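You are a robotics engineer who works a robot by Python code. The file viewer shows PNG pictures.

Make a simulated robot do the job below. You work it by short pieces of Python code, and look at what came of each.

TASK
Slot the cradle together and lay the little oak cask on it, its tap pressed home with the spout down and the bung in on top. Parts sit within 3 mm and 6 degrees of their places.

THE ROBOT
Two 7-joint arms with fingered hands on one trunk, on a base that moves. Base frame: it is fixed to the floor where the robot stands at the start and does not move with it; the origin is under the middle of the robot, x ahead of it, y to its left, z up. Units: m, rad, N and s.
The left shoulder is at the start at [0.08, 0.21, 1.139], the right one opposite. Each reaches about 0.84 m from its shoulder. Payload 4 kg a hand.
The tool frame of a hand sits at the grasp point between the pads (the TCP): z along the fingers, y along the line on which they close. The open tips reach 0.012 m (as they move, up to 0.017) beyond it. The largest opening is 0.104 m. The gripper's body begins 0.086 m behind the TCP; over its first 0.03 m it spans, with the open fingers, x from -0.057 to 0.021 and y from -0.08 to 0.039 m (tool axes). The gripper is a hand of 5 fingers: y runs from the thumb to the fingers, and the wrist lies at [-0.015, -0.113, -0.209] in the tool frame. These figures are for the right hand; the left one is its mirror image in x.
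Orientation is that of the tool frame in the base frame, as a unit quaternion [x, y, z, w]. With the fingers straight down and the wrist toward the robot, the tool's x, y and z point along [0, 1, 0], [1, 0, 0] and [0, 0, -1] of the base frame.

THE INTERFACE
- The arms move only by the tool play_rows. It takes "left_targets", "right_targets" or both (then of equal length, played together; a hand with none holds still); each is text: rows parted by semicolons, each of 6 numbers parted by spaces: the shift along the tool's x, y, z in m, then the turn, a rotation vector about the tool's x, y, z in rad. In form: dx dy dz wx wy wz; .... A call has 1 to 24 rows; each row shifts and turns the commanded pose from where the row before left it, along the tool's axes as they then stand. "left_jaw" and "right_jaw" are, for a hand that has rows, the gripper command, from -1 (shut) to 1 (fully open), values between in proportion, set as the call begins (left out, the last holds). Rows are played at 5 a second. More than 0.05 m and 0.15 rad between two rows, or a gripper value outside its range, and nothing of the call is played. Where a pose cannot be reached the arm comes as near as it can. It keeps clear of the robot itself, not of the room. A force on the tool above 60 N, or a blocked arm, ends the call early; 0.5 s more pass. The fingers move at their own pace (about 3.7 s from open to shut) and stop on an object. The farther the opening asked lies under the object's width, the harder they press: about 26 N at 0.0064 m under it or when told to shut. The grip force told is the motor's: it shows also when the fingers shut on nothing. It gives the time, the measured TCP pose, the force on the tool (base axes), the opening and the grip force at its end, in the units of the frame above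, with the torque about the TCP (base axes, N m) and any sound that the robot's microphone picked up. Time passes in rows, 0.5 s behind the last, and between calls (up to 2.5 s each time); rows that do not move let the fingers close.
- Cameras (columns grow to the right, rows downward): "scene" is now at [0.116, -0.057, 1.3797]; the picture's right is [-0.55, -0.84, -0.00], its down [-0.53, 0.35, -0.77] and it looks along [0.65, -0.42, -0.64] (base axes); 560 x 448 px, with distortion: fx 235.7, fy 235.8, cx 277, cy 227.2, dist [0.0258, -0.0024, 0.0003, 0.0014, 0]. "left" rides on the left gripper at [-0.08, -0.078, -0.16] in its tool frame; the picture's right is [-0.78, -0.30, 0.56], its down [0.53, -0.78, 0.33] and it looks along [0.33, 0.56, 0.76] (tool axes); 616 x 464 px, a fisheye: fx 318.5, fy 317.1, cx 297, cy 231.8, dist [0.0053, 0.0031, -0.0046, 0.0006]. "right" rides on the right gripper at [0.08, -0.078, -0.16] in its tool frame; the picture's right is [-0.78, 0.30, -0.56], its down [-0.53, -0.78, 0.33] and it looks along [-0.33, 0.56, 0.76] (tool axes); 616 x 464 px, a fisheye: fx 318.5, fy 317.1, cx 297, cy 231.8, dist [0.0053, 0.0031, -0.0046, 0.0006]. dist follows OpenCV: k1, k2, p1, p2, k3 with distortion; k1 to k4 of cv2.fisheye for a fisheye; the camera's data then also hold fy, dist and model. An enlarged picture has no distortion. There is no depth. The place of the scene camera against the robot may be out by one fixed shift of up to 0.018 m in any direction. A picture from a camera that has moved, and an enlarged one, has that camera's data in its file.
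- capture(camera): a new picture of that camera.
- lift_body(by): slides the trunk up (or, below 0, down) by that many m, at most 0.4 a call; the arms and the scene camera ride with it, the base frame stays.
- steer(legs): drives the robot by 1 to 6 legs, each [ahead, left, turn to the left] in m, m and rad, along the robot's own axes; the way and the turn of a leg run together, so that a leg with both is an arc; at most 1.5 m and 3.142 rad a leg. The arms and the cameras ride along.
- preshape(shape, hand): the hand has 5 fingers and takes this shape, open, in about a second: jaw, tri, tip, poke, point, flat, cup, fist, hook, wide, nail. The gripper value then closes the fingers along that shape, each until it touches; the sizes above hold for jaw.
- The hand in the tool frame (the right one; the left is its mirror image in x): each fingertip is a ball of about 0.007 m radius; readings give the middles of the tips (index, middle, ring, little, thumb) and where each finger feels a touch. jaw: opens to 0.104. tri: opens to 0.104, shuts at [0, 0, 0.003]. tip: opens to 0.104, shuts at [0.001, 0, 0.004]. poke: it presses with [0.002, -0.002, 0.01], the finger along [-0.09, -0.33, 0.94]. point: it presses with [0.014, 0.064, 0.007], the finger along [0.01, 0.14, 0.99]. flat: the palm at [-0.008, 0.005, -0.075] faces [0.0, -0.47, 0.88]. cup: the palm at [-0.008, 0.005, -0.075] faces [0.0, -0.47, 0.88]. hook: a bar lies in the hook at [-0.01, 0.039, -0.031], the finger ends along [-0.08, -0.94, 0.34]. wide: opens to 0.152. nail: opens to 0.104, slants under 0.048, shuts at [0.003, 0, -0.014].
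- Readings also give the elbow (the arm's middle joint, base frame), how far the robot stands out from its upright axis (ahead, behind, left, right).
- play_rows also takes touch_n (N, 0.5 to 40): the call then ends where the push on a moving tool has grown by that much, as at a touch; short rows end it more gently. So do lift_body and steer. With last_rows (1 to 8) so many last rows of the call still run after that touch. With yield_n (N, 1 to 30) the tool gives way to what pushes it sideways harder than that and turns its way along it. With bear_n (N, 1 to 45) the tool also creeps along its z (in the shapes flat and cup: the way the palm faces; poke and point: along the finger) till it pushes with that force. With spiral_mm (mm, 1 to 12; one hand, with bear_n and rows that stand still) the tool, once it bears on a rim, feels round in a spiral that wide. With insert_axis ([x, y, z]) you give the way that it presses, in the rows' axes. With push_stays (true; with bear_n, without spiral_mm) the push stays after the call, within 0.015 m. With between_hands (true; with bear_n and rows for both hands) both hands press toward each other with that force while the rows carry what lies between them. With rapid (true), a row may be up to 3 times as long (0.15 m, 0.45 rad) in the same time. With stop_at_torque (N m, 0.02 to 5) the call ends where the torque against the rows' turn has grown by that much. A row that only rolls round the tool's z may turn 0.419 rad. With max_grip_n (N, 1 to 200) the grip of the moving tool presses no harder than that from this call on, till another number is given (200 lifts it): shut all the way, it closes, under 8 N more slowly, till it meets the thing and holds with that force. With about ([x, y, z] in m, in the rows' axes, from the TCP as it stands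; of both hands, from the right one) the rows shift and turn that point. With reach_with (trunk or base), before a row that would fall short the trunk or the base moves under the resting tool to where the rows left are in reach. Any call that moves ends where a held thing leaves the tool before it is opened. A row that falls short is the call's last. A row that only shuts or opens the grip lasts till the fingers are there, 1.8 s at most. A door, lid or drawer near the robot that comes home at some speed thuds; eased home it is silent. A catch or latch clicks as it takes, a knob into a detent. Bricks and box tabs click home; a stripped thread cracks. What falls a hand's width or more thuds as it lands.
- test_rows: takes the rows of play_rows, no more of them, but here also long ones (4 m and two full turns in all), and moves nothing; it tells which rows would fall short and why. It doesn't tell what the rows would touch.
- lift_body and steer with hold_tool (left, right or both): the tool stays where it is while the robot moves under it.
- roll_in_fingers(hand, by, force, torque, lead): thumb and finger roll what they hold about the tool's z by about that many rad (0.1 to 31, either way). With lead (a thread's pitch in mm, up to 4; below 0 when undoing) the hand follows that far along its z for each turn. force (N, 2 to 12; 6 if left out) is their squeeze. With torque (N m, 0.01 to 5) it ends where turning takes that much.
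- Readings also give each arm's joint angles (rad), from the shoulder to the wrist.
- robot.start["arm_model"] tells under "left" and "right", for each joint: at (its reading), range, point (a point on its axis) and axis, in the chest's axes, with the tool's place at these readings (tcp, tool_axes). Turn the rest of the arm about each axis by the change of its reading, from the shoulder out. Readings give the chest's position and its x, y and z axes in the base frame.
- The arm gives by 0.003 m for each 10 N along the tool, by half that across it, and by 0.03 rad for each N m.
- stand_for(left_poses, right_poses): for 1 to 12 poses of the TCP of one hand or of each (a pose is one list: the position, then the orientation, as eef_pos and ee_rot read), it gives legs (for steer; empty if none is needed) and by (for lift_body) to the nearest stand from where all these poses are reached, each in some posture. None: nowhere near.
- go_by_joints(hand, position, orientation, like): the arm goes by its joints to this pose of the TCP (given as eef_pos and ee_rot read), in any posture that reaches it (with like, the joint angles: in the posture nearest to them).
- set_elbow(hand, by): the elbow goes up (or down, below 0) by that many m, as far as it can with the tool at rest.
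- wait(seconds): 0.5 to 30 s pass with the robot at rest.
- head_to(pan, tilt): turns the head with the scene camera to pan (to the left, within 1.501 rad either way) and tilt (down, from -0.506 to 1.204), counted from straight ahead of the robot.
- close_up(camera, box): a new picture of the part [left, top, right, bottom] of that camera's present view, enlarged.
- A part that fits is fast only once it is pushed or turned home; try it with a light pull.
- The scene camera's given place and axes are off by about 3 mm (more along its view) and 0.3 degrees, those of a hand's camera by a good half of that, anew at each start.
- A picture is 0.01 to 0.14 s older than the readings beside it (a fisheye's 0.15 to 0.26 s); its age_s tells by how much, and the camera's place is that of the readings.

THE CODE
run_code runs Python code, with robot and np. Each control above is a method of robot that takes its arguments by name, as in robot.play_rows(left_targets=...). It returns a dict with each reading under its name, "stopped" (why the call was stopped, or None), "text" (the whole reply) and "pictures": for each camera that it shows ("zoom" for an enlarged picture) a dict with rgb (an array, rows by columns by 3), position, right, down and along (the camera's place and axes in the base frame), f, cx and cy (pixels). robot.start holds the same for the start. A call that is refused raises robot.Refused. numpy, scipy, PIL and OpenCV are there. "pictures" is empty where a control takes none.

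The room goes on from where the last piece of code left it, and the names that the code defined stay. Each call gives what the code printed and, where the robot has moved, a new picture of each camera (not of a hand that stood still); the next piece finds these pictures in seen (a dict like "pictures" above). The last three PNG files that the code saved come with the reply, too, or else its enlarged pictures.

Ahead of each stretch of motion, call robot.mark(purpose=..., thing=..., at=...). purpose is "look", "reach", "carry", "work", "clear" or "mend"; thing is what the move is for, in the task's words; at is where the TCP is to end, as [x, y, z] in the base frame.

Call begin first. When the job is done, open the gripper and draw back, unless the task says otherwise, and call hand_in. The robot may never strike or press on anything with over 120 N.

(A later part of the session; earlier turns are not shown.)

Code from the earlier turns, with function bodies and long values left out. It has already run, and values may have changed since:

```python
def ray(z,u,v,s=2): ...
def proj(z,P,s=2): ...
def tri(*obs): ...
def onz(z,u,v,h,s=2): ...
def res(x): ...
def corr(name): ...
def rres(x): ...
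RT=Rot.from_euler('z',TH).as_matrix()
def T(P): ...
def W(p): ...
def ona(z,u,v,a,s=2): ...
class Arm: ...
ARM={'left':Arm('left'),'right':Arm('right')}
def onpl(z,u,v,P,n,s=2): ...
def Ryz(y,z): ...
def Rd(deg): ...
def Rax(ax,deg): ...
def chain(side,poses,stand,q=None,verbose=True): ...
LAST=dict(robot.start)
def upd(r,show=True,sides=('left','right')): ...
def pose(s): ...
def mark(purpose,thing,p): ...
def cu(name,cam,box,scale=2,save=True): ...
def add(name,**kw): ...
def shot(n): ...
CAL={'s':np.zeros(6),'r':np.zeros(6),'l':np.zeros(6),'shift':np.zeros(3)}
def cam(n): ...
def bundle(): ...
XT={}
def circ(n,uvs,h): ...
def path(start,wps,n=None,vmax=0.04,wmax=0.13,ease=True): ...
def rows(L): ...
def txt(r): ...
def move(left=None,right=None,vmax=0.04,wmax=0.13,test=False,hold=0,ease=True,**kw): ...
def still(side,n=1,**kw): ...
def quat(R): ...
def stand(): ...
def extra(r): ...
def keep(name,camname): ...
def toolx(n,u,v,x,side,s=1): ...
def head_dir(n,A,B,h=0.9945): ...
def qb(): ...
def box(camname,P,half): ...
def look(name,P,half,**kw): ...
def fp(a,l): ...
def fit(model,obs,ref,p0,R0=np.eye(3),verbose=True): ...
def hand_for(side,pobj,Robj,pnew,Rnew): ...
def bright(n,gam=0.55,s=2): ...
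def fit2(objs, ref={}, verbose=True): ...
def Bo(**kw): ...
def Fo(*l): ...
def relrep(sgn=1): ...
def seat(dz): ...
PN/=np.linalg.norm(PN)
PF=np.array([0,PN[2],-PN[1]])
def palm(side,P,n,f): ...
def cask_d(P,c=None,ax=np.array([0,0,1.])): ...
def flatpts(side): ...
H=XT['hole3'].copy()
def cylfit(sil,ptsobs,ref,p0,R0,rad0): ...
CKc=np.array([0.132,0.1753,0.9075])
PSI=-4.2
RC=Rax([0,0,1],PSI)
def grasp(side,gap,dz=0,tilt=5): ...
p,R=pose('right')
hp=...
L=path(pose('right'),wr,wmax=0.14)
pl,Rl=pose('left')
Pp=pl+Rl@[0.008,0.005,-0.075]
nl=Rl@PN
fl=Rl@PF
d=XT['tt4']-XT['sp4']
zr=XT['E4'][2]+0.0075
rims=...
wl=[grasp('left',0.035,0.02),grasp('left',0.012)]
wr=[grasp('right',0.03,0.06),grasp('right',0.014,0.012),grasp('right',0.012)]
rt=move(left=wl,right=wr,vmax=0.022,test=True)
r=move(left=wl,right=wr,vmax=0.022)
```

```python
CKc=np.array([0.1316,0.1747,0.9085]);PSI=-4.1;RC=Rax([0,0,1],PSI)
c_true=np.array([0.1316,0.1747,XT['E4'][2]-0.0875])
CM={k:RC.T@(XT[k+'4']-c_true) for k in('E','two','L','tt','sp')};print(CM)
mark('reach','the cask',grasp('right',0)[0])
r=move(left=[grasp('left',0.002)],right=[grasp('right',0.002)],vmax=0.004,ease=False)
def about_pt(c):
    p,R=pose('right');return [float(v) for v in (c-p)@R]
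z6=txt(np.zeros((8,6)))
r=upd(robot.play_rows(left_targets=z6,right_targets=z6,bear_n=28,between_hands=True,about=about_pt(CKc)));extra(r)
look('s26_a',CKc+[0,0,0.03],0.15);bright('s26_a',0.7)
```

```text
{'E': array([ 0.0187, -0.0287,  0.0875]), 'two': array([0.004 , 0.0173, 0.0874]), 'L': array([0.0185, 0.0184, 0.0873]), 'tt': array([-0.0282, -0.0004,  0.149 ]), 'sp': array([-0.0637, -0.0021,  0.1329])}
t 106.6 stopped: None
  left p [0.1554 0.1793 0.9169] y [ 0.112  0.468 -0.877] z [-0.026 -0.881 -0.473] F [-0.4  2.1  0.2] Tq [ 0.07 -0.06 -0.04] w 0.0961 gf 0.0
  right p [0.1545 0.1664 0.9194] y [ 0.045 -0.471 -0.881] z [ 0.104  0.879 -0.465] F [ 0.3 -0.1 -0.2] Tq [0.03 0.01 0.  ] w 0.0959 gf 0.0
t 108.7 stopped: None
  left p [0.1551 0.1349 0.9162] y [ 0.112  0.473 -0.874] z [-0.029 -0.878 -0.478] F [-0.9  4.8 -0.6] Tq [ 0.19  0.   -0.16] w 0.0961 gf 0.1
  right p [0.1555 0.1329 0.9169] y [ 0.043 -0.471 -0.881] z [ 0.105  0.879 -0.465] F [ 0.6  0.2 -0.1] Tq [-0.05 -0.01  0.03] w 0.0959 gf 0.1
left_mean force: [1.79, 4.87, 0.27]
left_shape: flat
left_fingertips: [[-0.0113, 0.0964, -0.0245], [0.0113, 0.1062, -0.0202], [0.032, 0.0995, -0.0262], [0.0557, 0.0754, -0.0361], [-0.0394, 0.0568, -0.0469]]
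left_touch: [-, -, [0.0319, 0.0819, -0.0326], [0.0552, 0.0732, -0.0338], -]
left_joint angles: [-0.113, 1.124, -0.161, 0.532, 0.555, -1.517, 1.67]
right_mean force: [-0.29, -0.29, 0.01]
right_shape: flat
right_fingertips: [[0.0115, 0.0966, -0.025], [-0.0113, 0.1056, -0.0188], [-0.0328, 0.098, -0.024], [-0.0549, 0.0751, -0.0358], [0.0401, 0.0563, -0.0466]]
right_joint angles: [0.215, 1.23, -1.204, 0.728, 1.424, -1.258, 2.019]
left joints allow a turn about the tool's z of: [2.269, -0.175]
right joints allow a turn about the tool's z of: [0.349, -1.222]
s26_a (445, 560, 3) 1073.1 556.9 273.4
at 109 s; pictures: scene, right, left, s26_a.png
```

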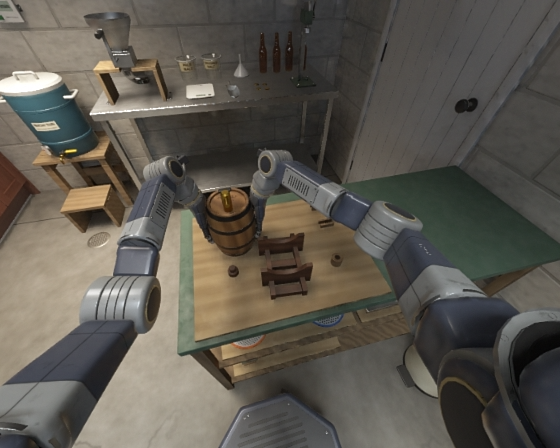

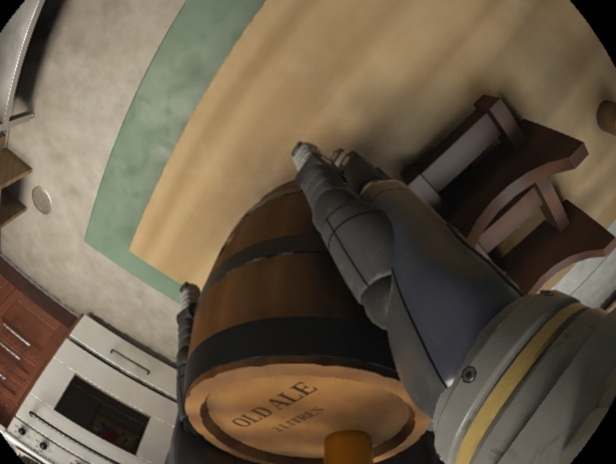

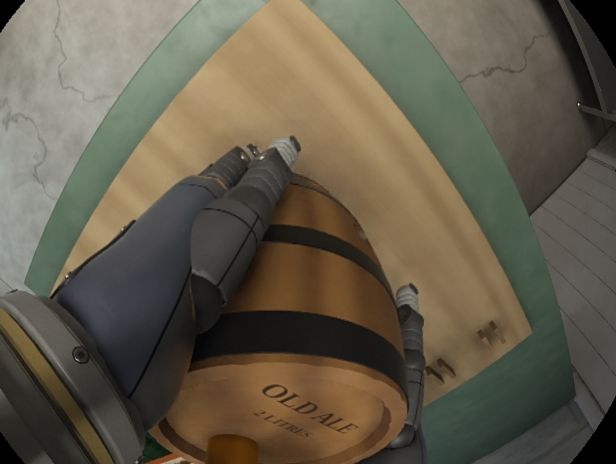

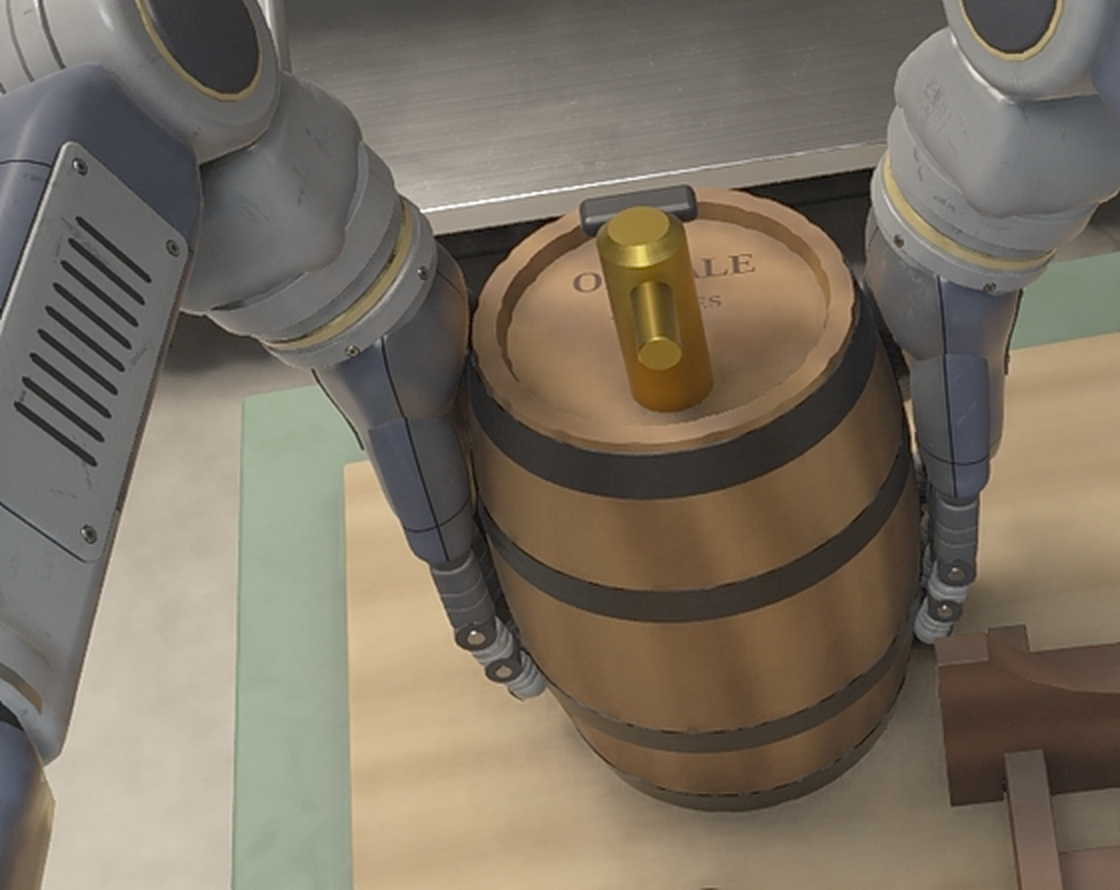

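```python
print(r['text'][-600:])
Hn=H+[0.01,-0.036,0]
look('r26_h',Hn+[0.035,0,0.0],0.045);look('l26_h',Hn+[0.035,0,0.0],0.045);look('s26_h',Hn+[0.02,0,0.02],0.065)
```

```text
-0.024], [-0.0549, 0.0751, -0.0358], [0.0401, 0.0563, -0.0466]]
right_joint angles: [0.215, 1.23, -1.204, 0.728, 1.424, -1.258, 2.019]
right_elbow: [0.4732, -0.5517, 1.1124]
left joints allow a turn about the tool's z of: [2.269, -0.175]
right joints allow a turn about the tool's z of: [0.349, -1.222]
trunk travel left (down, up): [-0.595, 0.245]
robot x, y, heading: [0.2316, -0.1647, -0.326]
stands out: [0.717, 0.27, 0.282, 0.362]
chest position: [0.2364, -0.1664, 1.2203]
chest axes: [[0.9464, -0.323, -0.0039], [0.323, 0.9464, -0.0001], [0.0037, -0.0011, 1.0]]
head pan, tilt: [-0.251, 0.852]
r26_h (616, 616, 3) 812.0 383.3 -198.1
l26_h (616, 616, 3) 747.7 306.2 -125.4
s26_h (445, 560, 3) 2283.8 807.2 553.5
at 109 s; pictures: r26_h.png, l26_h.png, s26_h.png
```

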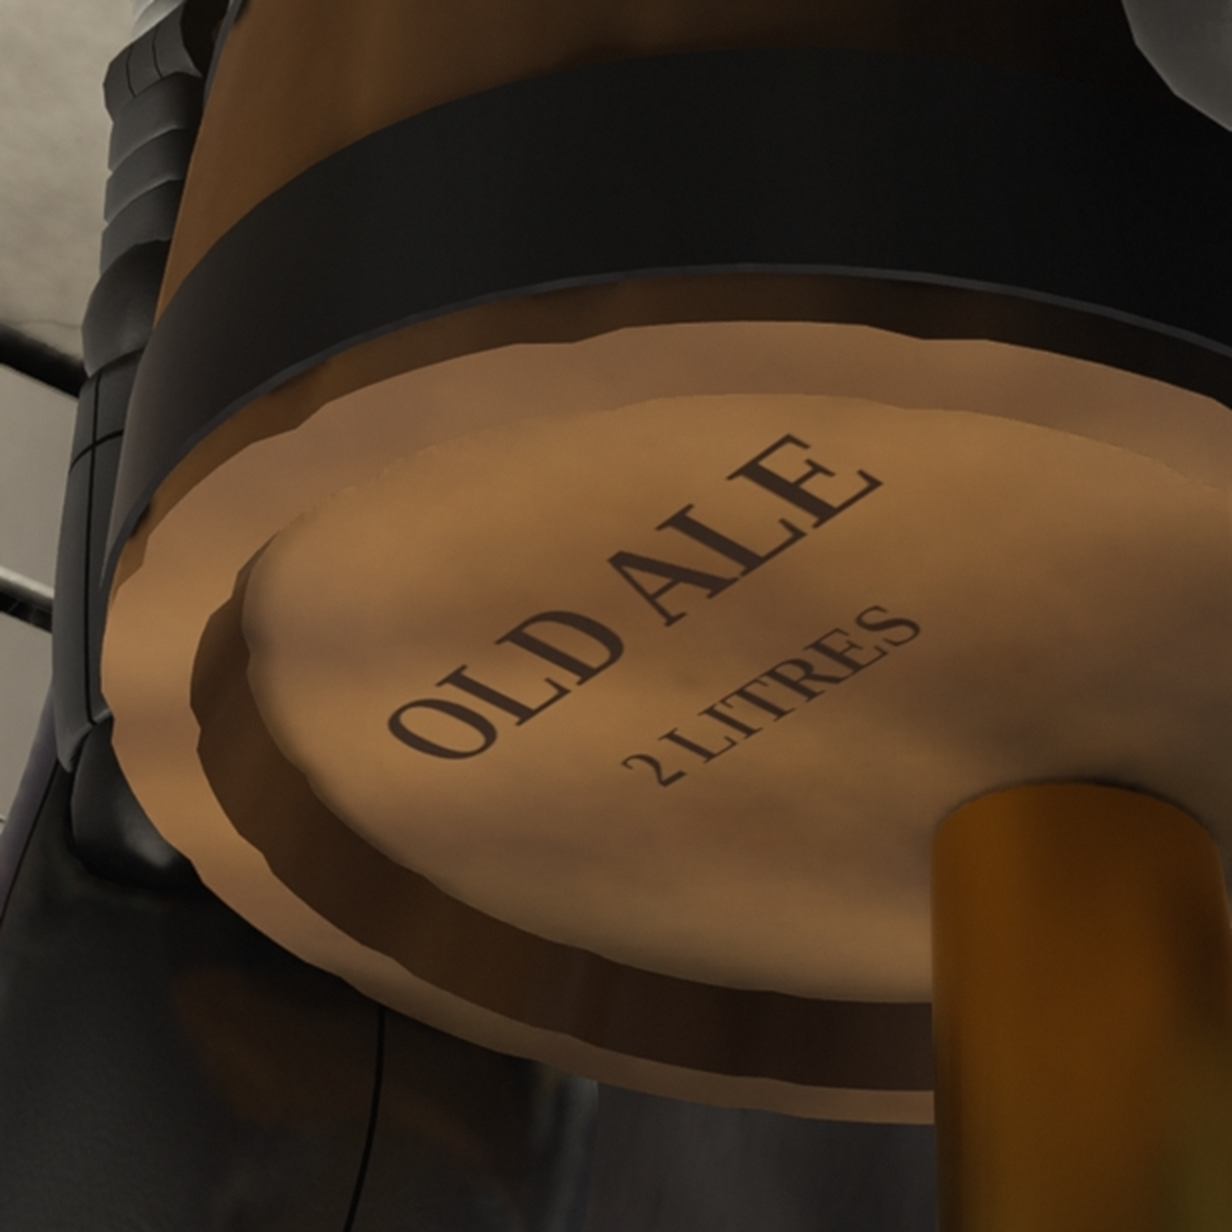

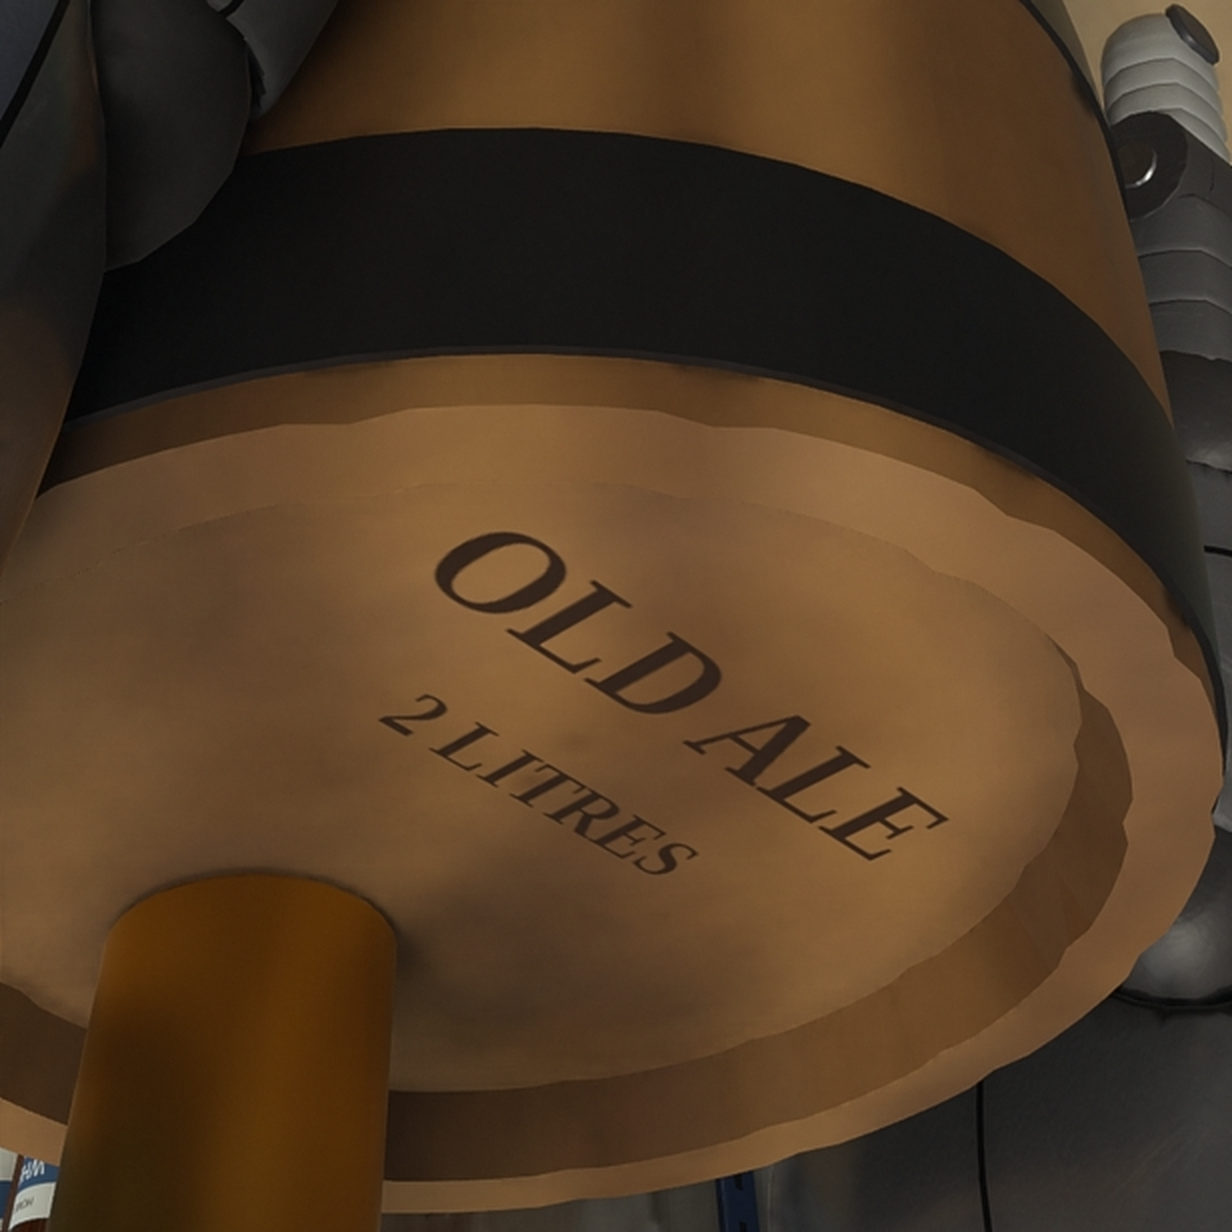

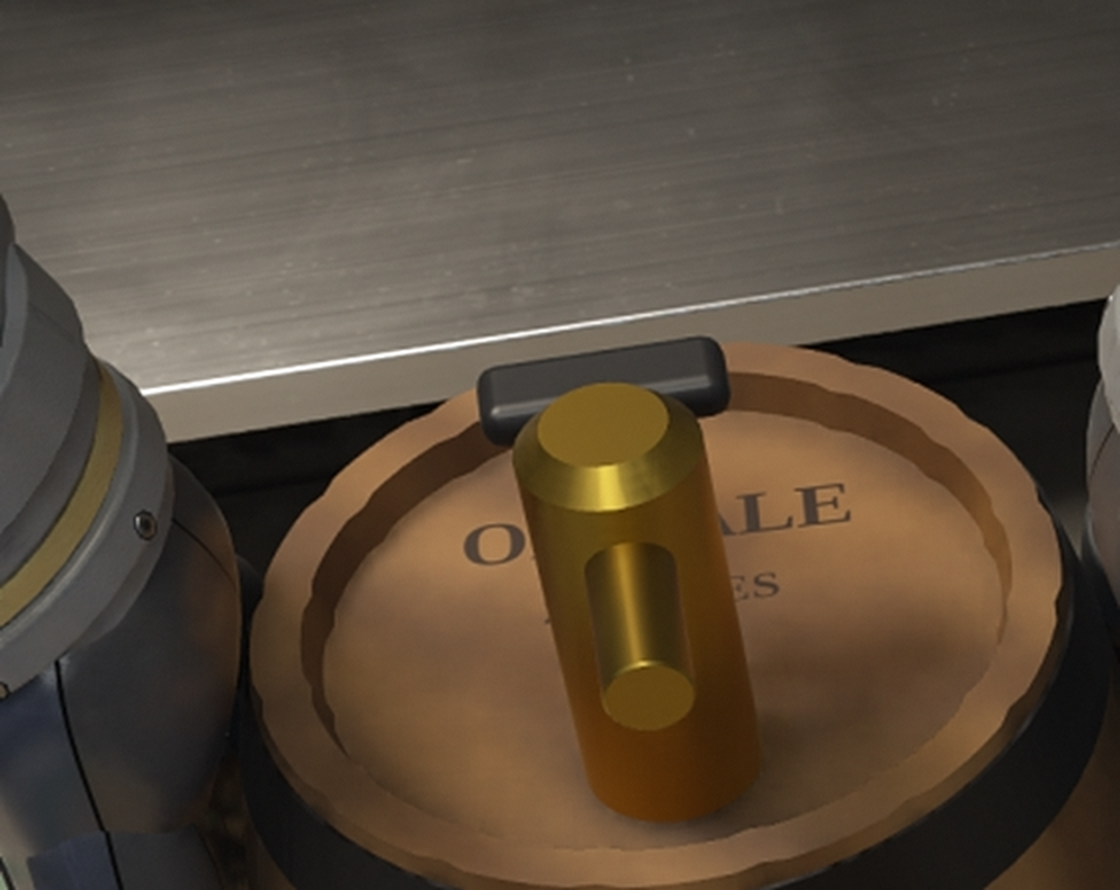

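```python
def Co(**kw): return [(CM[k],v) for k,v in kw.items()]
co={'r26_h':Co(E=(883,484),two=(664,788),L=(517,726)),'l26_h':Co(E=(873,860),two=(378,722),L=(506,631)),'s26_h':Co(E=(852,520),tt=(603,424),sp=(648,698))}
(pc,Rc),=fit2([(c_true+[0,-0.036,0],RC,co)])
for s in('left','right'):
    p,R=pose(s);d=(pc-p)@R-[0.008 if s=='left' else -0.008,0.005,-0.075];print(s,'toolx',((pc-p)@R)[0].round(4),'f',(d@PF).round(4),'n',(d@PN).round(4))
```

```text
obj 0 [0.1311 0.1374 0.909 ] [-0.01  0.16  0.51]
rms 0.59 max 1.25 {'l26': array([ 1.1,  0.2, -0.3, -0.7, -0.4, -0.1]), 'r26': array([-1.2, -0.7,  0.5,  1.6,  0.3,  1.5]), 's26': array([ 0. ,  0.5, -0.2,  0.4,  0.5,  0.5])}
left toolx 0.0247 f 0.036 n 0.0681
right toolx -0.0253 f 0.0366 n 0.0712
at 109 s; pictures: none, as the robot has not moved
```

```python
def squeeze(dl,dr,n=4,**kw):
    return upd(robot.play_rows(left_targets=txt([np.r_[PN*dl/n,0,0,0]]*n+[np.zeros(6)]*2),right_targets=txt([np.r_[PN*dr/n,0,0,0]]*n+[np.zeros(6)]*2),**kw))
mark('reach','the cask',pose('right')[0]+[0,0.005,0])
r=squeeze(0.006,0.011);extra(r)
```

```text
t 110.4 stopped: None
  left p [0.1555 0.1342 0.9154] y [ 0.11   0.479 -0.871] z [-0.031 -0.874 -0.485] F [-0.3 11.4  0. ] Tq [ 0.34  0.09 -0.27] w 0.0961 gf 0.0
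  right p [0.1547 0.1367 0.9161] y [ 0.041 -0.487 -0.872] z [ 0.1    0.871 -0.481] F [ -1.7 -11.6   0.9] Tq [-0.35  0.09  0.22] w 0.0959 gf 0.2
left_mean force: [3.72, 11.3, -0.46]
left_shape: flat
left_fingertips: [[-0.0113, 0.0964, -0.0245], [0.0113, 0.1062, -0.0202], [0.0329, 0.0982, -0.0246], [0.0549, 0.0753, -0.0372], [-0.0406, 0.0558, -0.0469]]
left_touch: [-, -, [0.0329, 0.095, -0.022], [0.0543, 0.0739, -0.033], [-0.0077, -0.0143, -0.0778]]
left_joint angles: [-0.119, 1.134, -0.161, 0.513, 0.55, -1.513, 1.67]
right_mean force: [-4.49, -9.04, 0.85]
right_shape: flat
right_fingertips: [[0.0115, 0.0966, -0.025], [-0.0109, 0.107, -0.02], [-0.0329, 0.0998, -0.0261], [-0.0558, 0.0769, -0.0377], [0.0396, 0.0573, -0.0473]]
right_touch: [-, -, [-0.0329, 0.0964, -0.022], [-0.0543, 0.075, -0.0335], [0.0079, -0.0141, -0.0777]]
right_joint angles: [0.188, 1.237, -1.203, 0.702, 1.415, -1.264, 2.021]
left joints allow a turn about the tool's z of: [2.269, -0.175]
right joints allow a turn about the tool's z of: [0.349, -1.396]
at 110 s; pictures: scene, right
```

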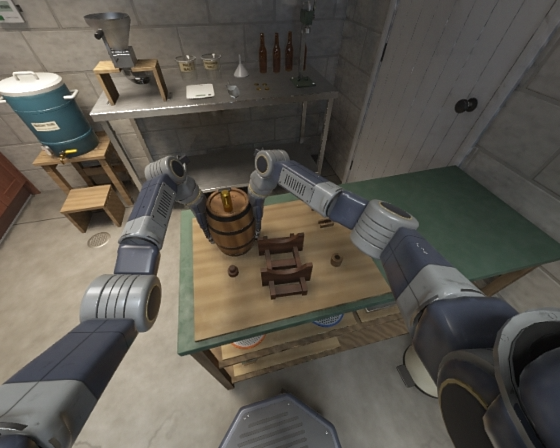

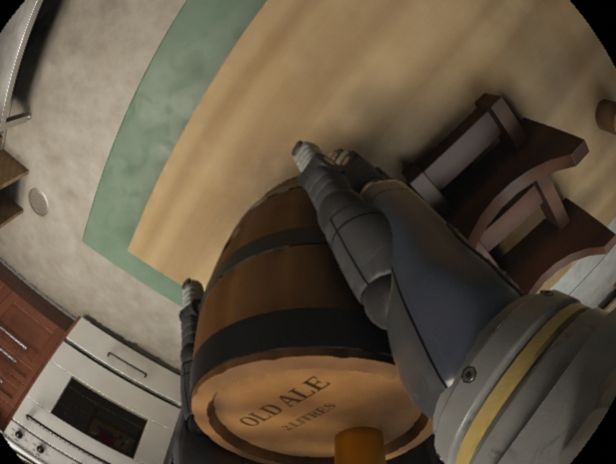

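```python
r=squeeze(0.009,0.009);extra(r)
def sq(): return (np.array(LAST['left_contact_force'])-np.array(LAST['right_contact_force']))@RT@(pose('right')[1]@PN)/2
print('squeeze',sq());assert 21<sq()<38
# commanded poses: measured ones plus the spring travel along the palm normal
def cmd(s):
    p,R=pose(s);return p+R@PN*0.0005*sq(),R
def carry(c0,R0,wps,vmax=0.012,wmax=0.07,test=False,hold=0,**kw):
    L=path((c0,R0),wps,None,vmax,wmax);RR={}
    for s in('left','right'):
        p,R=CMD[s];RR[s]=[(c+Q@R0.T@(p-c0),Q@R0.T@R) for c,Q in L]
    n=len(L)-1
    if test:
        idx=np.linspace(0,n,min(n,24)+1).round().astype(int)
        r=robot.test_rows(**{s+'_targets':txt(rows([RR[s][i] for i in idx])) for s in RR});print(n,r['text']);return r
    assert n+hold<=24,n
    r=upd(robot.play_rows(**{s+'_targets':txt(np.r_[rows(RR[s]),np.zeros((hold,6))]) for s in RR},**kw))
    if not r['stopped']:
        for s in RR: CMD[s]=RR[s][-1]
    print('squeeze',round(sq(),1),'sum',((np.array(LAST['left_contact_force'])+np.array(LAST['right_contact_force']))@RT).round(1));return r
CMD={s:(cmd(s)[0],grasp(s,0)[1]) for s in('left','right')}
CF=np.array([0.0015,0.007,0.9365]);RF_=Rax([0,0,1],-5.95)@Rax([0,1,0],-90)
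mark('carry','the cask',CF+[0,0,0.024])
r=carry(pc,Rc,[(pc+[0,0,0.012],Rc)],vmax=0.004,hold=2);extra(r)
look('s27_a',pc+[0,0,0.03],0.15);bright('s27_a',0.7)
```

```text
t 112.1 stopped: None
  left p [0.1551 0.1338 0.9147] y [ 0.112  0.484 -0.868] z [-0.035 -0.871 -0.49 ] F [ 0.6 25.7 -1.1] Tq [ 0.23  0.05 -0.5 ] w 0.0961 gf 0.1
  right p [0.1569 0.1375 0.9142] y [ 0.036 -0.498 -0.866] z [ 0.095  0.865 -0.493] F [ -3.  -24.7  -2. ] Tq [-0.32  0.16  0.45] w 0.0959 gf 0.1
left_mean force: [9.61, 24.26, -1.52]
left_shape: flat
left_fingertips: [[-0.0113, 0.0964, -0.0245], [0.0113, 0.1062, -0.0202], [0.0325, 0.0982, -0.0255], [0.0549, 0.0753, -0.0372], [-0.0394, 0.0571, -0.0472]]
left_touch: [-, -, [0.0331, 0.0959, -0.0224], [0.054, 0.0735, -0.034], [-0.0076, -0.0175, -0.0807]]
left_joint angles: [-0.124, 1.138, -0.161, 0.508, 0.545, -1.51, 1.67]
right_mean force: [-12.06, -21.44, -0.23]
right_shape: flat
right_fingertips: [[0.0115, 0.0966, -0.025], [-0.0109, 0.107, -0.02], [-0.0324, 0.0971, -0.0255], [-0.0552, 0.0759, -0.0371], [0.0412, 0.0567, -0.0476]]
right_touch: [-, -, [-0.0327, 0.0958, -0.0221], [-0.0538, 0.0738, -0.0336], [0.0066, -0.018, -0.0812]]
right_joint angles: [0.175, 1.244, -1.199, 0.682, 1.41, -1.274, 2.018]
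left joints allow a turn about the tool's z of: [2.269, -0.175]
right joints allow a turn about the tool's z of: [0.349, -1.396]
squeeze 25.247116102139014
t 114.0 stopped: None
  left p [0.1545 0.1334 0.9234] y [ 0.12   0.49  -0.863] z [-0.041 -0.866 -0.498] F [ 0.9 26.5 -5. ] Tq [ 0.4  -0.25 -0.79] w 0.0961 gf 0.2
  right p [0.1577 0.136  0.9238] y [ 0.048 -0.502 -0.864] z [ 0.091  0.863 -0.496] F [ -0.7 -25.3  -6.7] Tq [-0.49 -0.11  0.78] w 0.0959 gf 0.1
squeeze 25.9 sum [  0.1   1.2 -11.7]
left_mean force: [9.57, 23.18, -5.6]
left_shape: flat
left_fingertips: [[-0.0113, 0.0964, -0.0245], [0.0113, 0.1062, -0.0202], [0.0336, 0.0972, -0.0244], [0.0556, 0.0749, -0.0357], [-0.0413, 0.0566, -0.0473]]
left_touch: [-, -, [0.0339, 0.0944, -0.0207], [0.053, 0.0584, -0.0427], [-0.0111, -0.0043, -0.0729]]
left_joint angles: [-0.124, 1.14, -0.162, 0.538, 0.538, -1.539, 1.679]
right_mean force: [-9.76, -23.43, -6.29]
right_shape: flat
right_fingertips: [[0.0115, 0.0966, -0.025], [-0.0109, 0.107, -0.02], [-0.0323, 0.0989, -0.025], [-0.0552, 0.0759, -0.0371], [0.0397, 0.0563, -0.0472]]
right_touch: [-, -, [-0.0319, 0.0961, -0.0222], [-0.0532, 0.0741, -0.0349], [0.0061, -0.0181, -0.0804]]
right_joint angles: [0.185, 1.257, -1.196, 0.707, 1.403, -1.292, 2.025]
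left joints allow a turn about the tool's z of: [2.443, -0.175]
right joints allow a turn about the tool's z of: [0.349, -1.396]
s27_a (445, 560, 3) 1061.9 497.8 284.2
at 114 s; pictures: scene, right, left, s27_a.png
```

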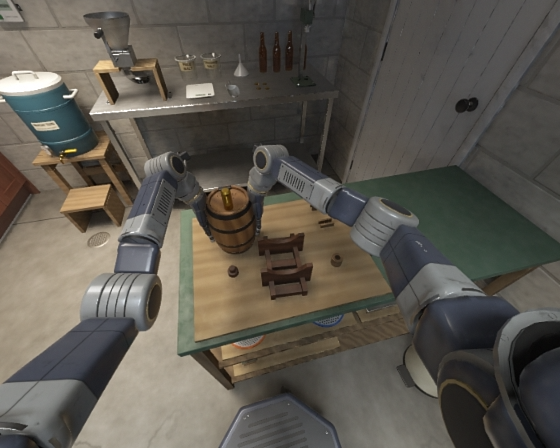

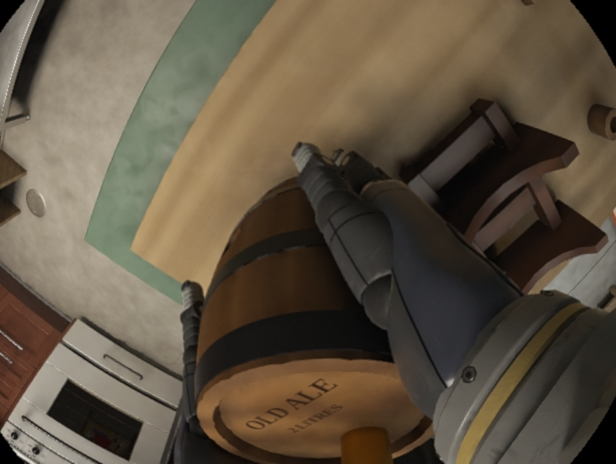

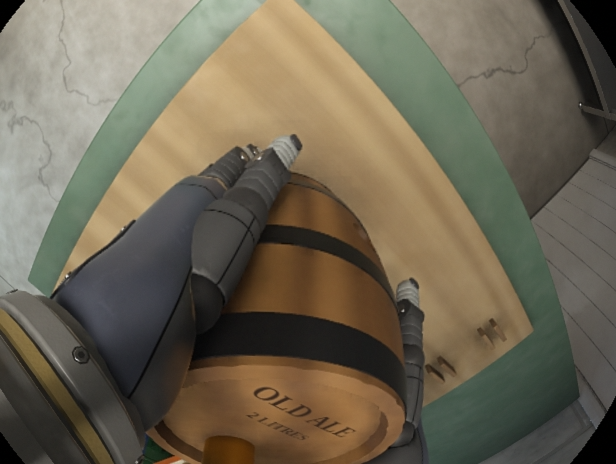

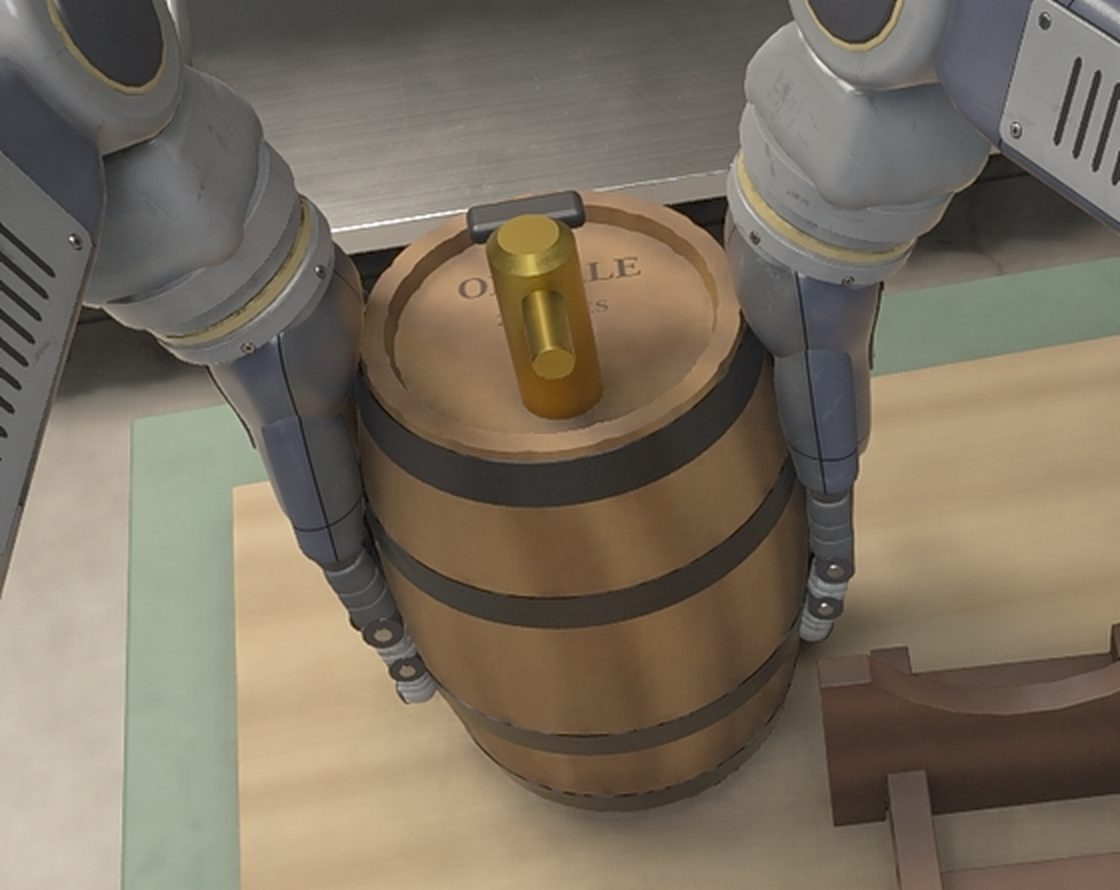

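```python
c1=pc+[0,0,0.012]
def Rk(th,yaw): return Rax([0,0,1],yaw)@Rax([0,1,0],-th)
wA=[(c1+[0,0,0.04],Rc),([0.115,0.125,1.018],Rk(18,-4)),([0.075,0.085,1.032],Rk(48,-5))]
wB=[([0.018,0.024,1.008],Rk(82,-5.8)),(CF+[0,0,0.045],Rk(90,-5.95)),(CF+[0,0,0.02],Rk(90,-5.95))]
rt=carry(c1,Rc,wA+wB+[(CF,RF_)],test=True);assert 'every row' in rt['text']
r=squeeze(0.005,0.005,2);print(sq());assert sq()<42
for s in CMD: CMD[s]=(CMD[s][0]+CMD[s][1]@PN*0.005,CMD[s][1])
r=carry(c1,Rc,wA,wmax=0.06);extra(r)
look('s28_a',wA[-1][0],0.17);bright('s28_a',0.7)
```

```text
33 every row is in reach
left fingertips at the last pose, as now bent (base frame): [[0.745, -0.44, 0.982], [0.757, -0.445, 0.96], [0.75, -0.444, 0.937], [0.729, -0.433, 0.912], [0.703, -0.42, 1.005]]
right fingertips at the last pose, as now bent (base frame): [[0.703, -0.53, 0.983], [0.714, -0.536, 0.961], [0.708, -0.534, 0.94], [0.687, -0.523, 0.914], [0.659, -0.511, 1.008]]
t 115.3 stopped: None
  left p [0.1575 0.1312 0.9232] y [ 0.117  0.488 -0.865] z [-0.037 -0.868 -0.495] F [ 2.9 31.3 -5.3] Tq [ 0.12 -0.05 -0.72] w 0.0961 gf 0.1
  right p [0.158  0.1361 0.9216] y [ 0.046 -0.499 -0.865] z [ 0.092  0.865 -0.494] F [ -2.4 -32.3  -7.5] Tq [-0.12 -0.25  0.77] w 0.0959 gf 0.1
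31.892115718649872
t 119.6 stopped: None
  left p [0.0908 0.0811 1.0529] y [ 0.737  0.444 -0.509] z [ 0.319 -0.893 -0.318] F [ 3.4 32.1 -5.4] Tq [ 0.77 -0.2   0.07] w 0.0961 gf 0.2
  right p [0.0923 0.0855 1.0533] y [ 0.64  -0.572 -0.513] z [ 0.478  0.819 -0.316] F [ -2.9 -33.   -7. ] Tq [-0.82 -0.13 -0.04] w 0.0959 gf 0.1
squeeze 32.6 sum [  0.5  -0.9 -12.4]
left_shape: flat
left_fingertips: [[-0.0113, 0.0964, -0.0245], [0.0108, 0.106, -0.0193], [0.0329, 0.0968, -0.0245], [0.0552, 0.0752, -0.0361], [-0.0406, 0.0572, -0.0471]]
left_touch: [-, -, [0.0321, 0.0958, -0.0219], [0.0537, 0.0733, -0.0326], [-0.0079, -0.0163, -0.0793]]
left_joint angles: [-0.152, 0.623, -0.291, 1.644, 0.255, -1.258, 1.794]
right_shape: flat
right_fingertips: [[0.0115, 0.0966, -0.025], [-0.0109, 0.107, -0.02], [-0.0332, 0.0968, -0.0242], [-0.055, 0.0754, -0.0355], [0.039, 0.057, -0.0474]]
right_touch: [-, -, [-0.0334, 0.0948, -0.0208], [-0.0542, 0.0736, -0.0326], [0.0052, -0.0225, -0.0823]]
right_joint angles: [0.775, 1.15, -1.443, 1.82, 0.597, -0.986, 2.552]
left joints allow a turn about the tool's z of: [1.047, -2.094]
right joints allow a turn about the tool's z of: [1.571, -6.283]
s28_a (445, 560, 3) 809.9 386.1 315.6
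at 120 s; pictures: scene, right, left, s28_a.png
```

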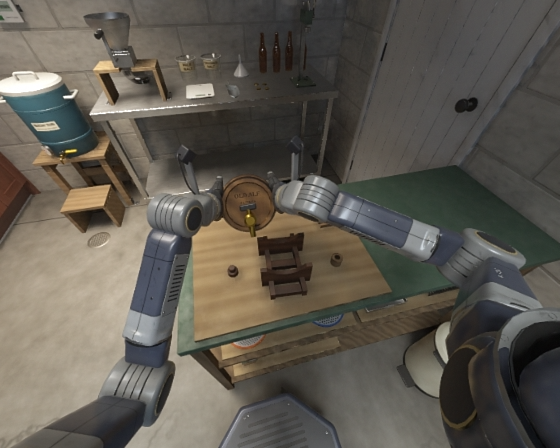

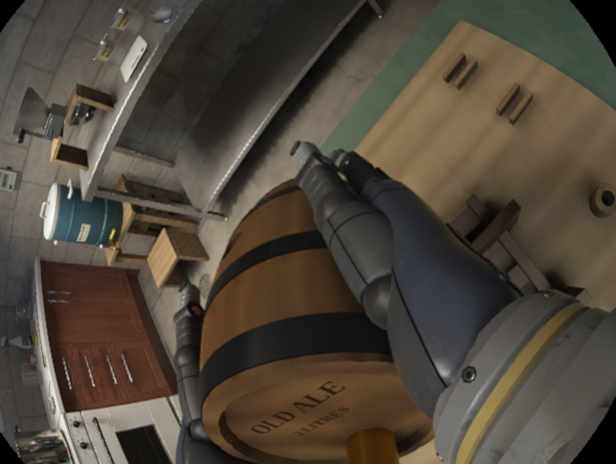

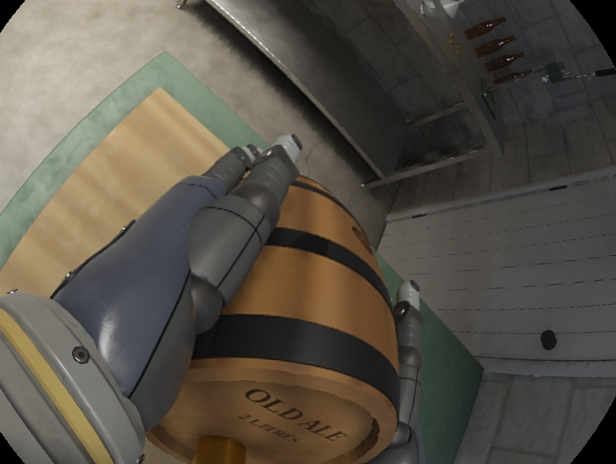

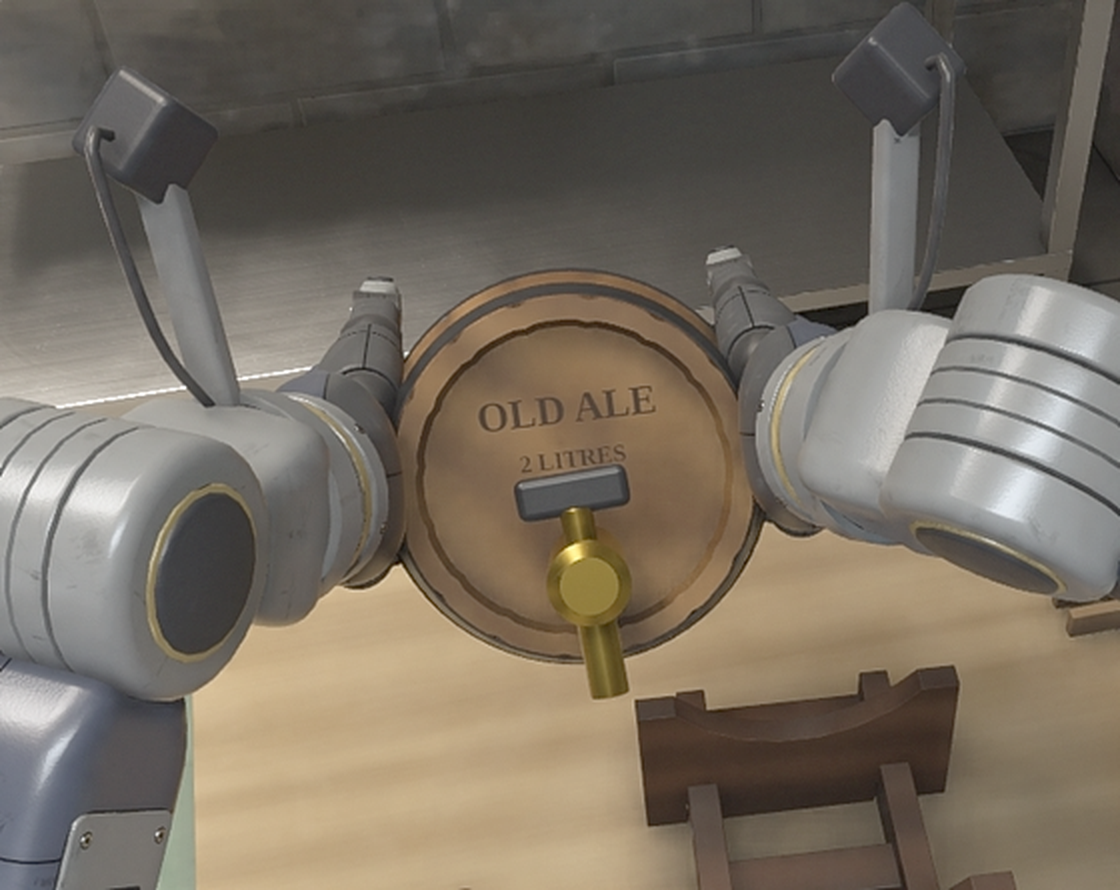

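```python
cA,RA=np.array(wA[-1][0]),wA[-1][1]
rt=carry(cA,RA,wB+[(CF,RF_)],test=True)
L=path((cA,RA),wB+[(CF,RF_)],None,0.012,0.06);c=T(LAST['chest position'])
for s in('left','right'):
    for k in(0,0.02):
        q=np.array(LAST[s+'_joint angles']);p,R=CMD[s]
        for i,(cc,Q) in enumerate(L):
            q,e,P=ARM[s].ik(cc+Q@RA.T@(p-cA)-c,Q@RA.T@R,q,it=10,k=k)
            if i%4==0 or i==len(L)-1: print(s,k,i,q.round(2),(P[3]+c).round(2),round(e,4))
```

```text
17 every row is in reach
left fingertips at the last pose, as now bent (base frame): [[0.743, -0.445, 0.982], [0.755, -0.451, 0.96], [0.748, -0.447, 0.937], [0.727, -0.437, 0.913], [0.701, -0.424, 1.005]]
right fingertips at the last pose, as now bent (base frame): [[0.705, -0.525, 0.983], [0.717, -0.531, 0.961], [0.71, -0.527, 0.939], [0.69, -0.518, 0.915], [0.662, -0.507, 1.006]]
left 0 0 [-0.18  0.62 -0.29  1.62  0.27 -1.22  1.81] [-0.26  0.33  0.97] 0.0
left 0 4 [-0.22  0.46 -0.35  1.71  0.11 -0.97  1.82] [-0.31  0.34  0.94] 0.0
left 0 8 [-0.29  0.29 -0.38  1.72 -0.15 -0.63  1.89] [-0.35  0.34  0.93] 0.0
left 0 12 [-0.49  0.17 -0.26  1.62 -0.78 -0.29  2.35] [-0.39  0.34  0.92] 0.0
left 0 16 [-0.45  0.13 -0.33  1.47 -1.77 -0.24  3.  ] [-0.4   0.35  0.92] 0.0969
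left 0 18 [-0.02  0.16 -0.83  1.42 -1.82 -0.32  3.  ] [-0.39  0.37  0.92] 0.139
left 0.02 0 [-0.18  0.62 -0.29  1.62  0.27 -1.22  1.81] [-0.26  0.33  0.97] 0.0
left 0.02 4 [-0.23  0.46 -0.33  1.71  0.11 -0.97  1.81] [-0.31  0.33  0.94] 0.0
left 0.02 8 [-0.31  0.29 -0.35  1.72 -0.14 -0.62  1.88] [-0.36  0.34  0.93] 0.0
left 0.02 12 [-0.54  0.16 -0.2   1.62 -0.77 -0.29  2.33] [-0.39  0.34  0.92] 0.0
left 0.02 16 [-0.49  0.13 -0.29  1.47 -1.78 -0.24  3.  ] [-0.4   0.35  0.92] 0.0981
left 0.02 18 [-0.04  0.16 -0.81  1.42 -1.83 -0.32  3.  ] [-0.39  0.37  0.92] 0.1401
right 0 0 [ 0.75  1.12 -1.44  1.8   0.6  -0.93  2.55] [-0.24 -0.26  1.09] 0.0
right 0 4 [ 0.94  0.96 -1.57  1.94  0.26 -0.81  2.56] [-0.29 -0.28  1.05] 0.0
right 0 8 [ 1.25  0.72 -1.78  1.99 -0.14 -0.54  2.52] [-0.38 -0.26  1.  ] 0.0
right 0 12 [ 1.8   0.48 -2.13  1.94 -0.52 -0.11  2.49] [-0.47 -0.21  0.96] 0.0
right 0 16 [ 1.87  0.46 -2.32  1.78  0.41  0.19  1.46] [-0.48 -0.2   0.96] 0.0671
right 0 18 [ 1.87  0.49 -2.29  1.72  0.62  0.27  1.29] [-0.48 -0.21  0.96] 0.0118
right 0.02 0 [ 0.75  1.1  -1.43  1.8   0.59 -0.95  2.53] [-0.24 -0.26  1.08] 0.0
right 0.02 4 [ 0.93  0.86 -1.49  1.94  0.28 -0.84  2.43] [-0.3  -0.26  1.02] 0.0
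right 0.02 8 [ 1.3   0.58 -1.73  1.99  0.01 -0.53  2.24] [-0.39 -0.23  0.97] 0.0
right 0.02 12 [ 1.85  0.45 -2.15  1.94 -0.21 -0.1   2.16] [-0.48 -0.2   0.96] 0.0
right 0.02 16 [ 1.87  0.47 -2.3   1.78  0.5   0.2   1.39] [-0.48 -0.2   0.96] 0.0495
right 0.02 18 [ 1.87  0.5  -2.29  1.72  0.66  0.28  1.27] [-0.48 -0.21  0.96] 0.0037
at 120 s; pictures: scene
```

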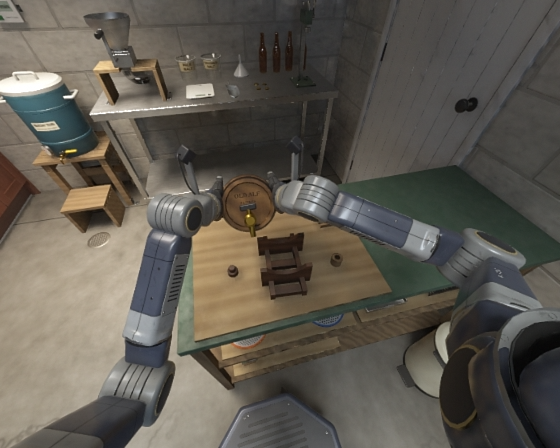

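```python
wB1=[([0.03,0.036,1.018],Rk(75,-5.7))]
r=carry(cA,RA,wB1,wmax=0.05,vmax=0.01);print(LAST['left_joint angles'],LAST['right_joint angles'])
assert not r['stopped'] and 24<sq()<45
cB,RB=np.array(wB1[-1][0]),wB1[-1][1]
wB2=[(CF+[0.004,0.004,0.05],Rk(88,-5.95)),(CF+[0,0,0.028],Rk(90,-5.95))]
rt=carry(cB,RB,wB2+[(CF,RF_)],test=True);assert 'every row' in rt['text']
r=carry(cB,RB,wB2,wmax=0.04,vmax=0.008,hold=1);extra(r)
cH,RH=np.array(wB2[-1][0]),wB2[-1][1]
look('s29_a',CF+[-0.02,0,0.0],0.135);bright('s29_a',0.7)
```

```text
t 122.4 stopped: None
  left p [0.0351 0.0317 1.0402] y [ 0.897  0.42  -0.139] z [ 0.407 -0.907 -0.114] F [ 2.9 31.6 -5. ] Tq [ 0.58 -0.15  0.55] w 0.0961 gf 0.1
  right p [0.0375 0.0361 1.042 ] y [ 0.788 -0.599 -0.143] z [ 0.59   0.801 -0.106] F [ -3.8 -32.5  -6. ] Tq [-0.66  0.02 -0.48] w 0.0959 gf 0.0
squeeze 32.2 sum [ -0.9  -0.8 -11. ]
[-0.284, 0.262, -0.36, 1.745, -0.197, -0.613, 1.887] [1.316, 0.723, -1.819, 2.018, -0.209, -0.564, 2.534]
10 every row is in reach
left fingertips at the last pose, as now bent (base frame): [[0.743, -0.445, 0.982], [0.755, -0.451, 0.96], [0.748, -0.447, 0.937], [0.727, -0.437, 0.913], [0.701, -0.424, 1.003]]
right fingertips at the last pose, as now bent (base frame): [[0.705, -0.525, 0.983], [0.717, -0.531, 0.961], [0.711, -0.528, 0.939], [0.689, -0.517, 0.915], [0.664, -0.507, 1.002]]
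t 128.2 stopped: None
  left p [0.0012 0.0027 0.9857] y [0.907 0.412 0.09 ] z [ 0.412 -0.911  0.019] F [-3. 29. -4.] Tq [ 0.41 -0.09  0.7 ] w 0.0961 gf 0.0
  right p [-0.0013  0.0075  0.9909] y [ 0.791 -0.607  0.081] z [0.606 0.795 0.029] F [  2.8 -28.4  -7.8] Tq [-0.52  0.07 -0.72] w 0.0959 gf 0.2
squeeze 27.8 sum [ -0.2   0.6 -11.8]
left_shape: flat
left_fingertips: [[-0.0113, 0.0964, -0.0245], [0.0108, 0.106, -0.0193], [0.0318, 0.0957, -0.0234], [0.0536, 0.0747, -0.0369], [-0.039, 0.0571, -0.0475]]
left_touch: [-, -, [0.0318, 0.0932, -0.0197], [0.0524, 0.0714, -0.0325], [-0.0119, -0.0097, -0.0737]]
left_joint angles: [-1.73, 0.251, 1.225, 1.52, -0.145, 0.037, 1.417]
right_shape: flat
right_fingertips: [[0.0115, 0.0966, -0.025], [-0.0109, 0.107, -0.02], [-0.0332, 0.0979, -0.0236], [-0.0551, 0.0765, -0.0356], [0.0411, 0.057, -0.0471]]
right_touch: [-, -, [-0.0329, 0.095, -0.0213], [-0.0541, 0.0741, -0.0342], -]
right_joint angles: [1.107, -0.38, -0.71, 1.843, 1.466, -0.703, -0.171]
left joints allow a turn about the tool's z of: [5.061, -3.316]
right joints allow a turn about the tool's z of: [3.491, -2.793]
s29_a (445, 560, 3) 1052.5 251.3 147.9
at 128 s; pictures: scene, right, left, s29_a.png
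```

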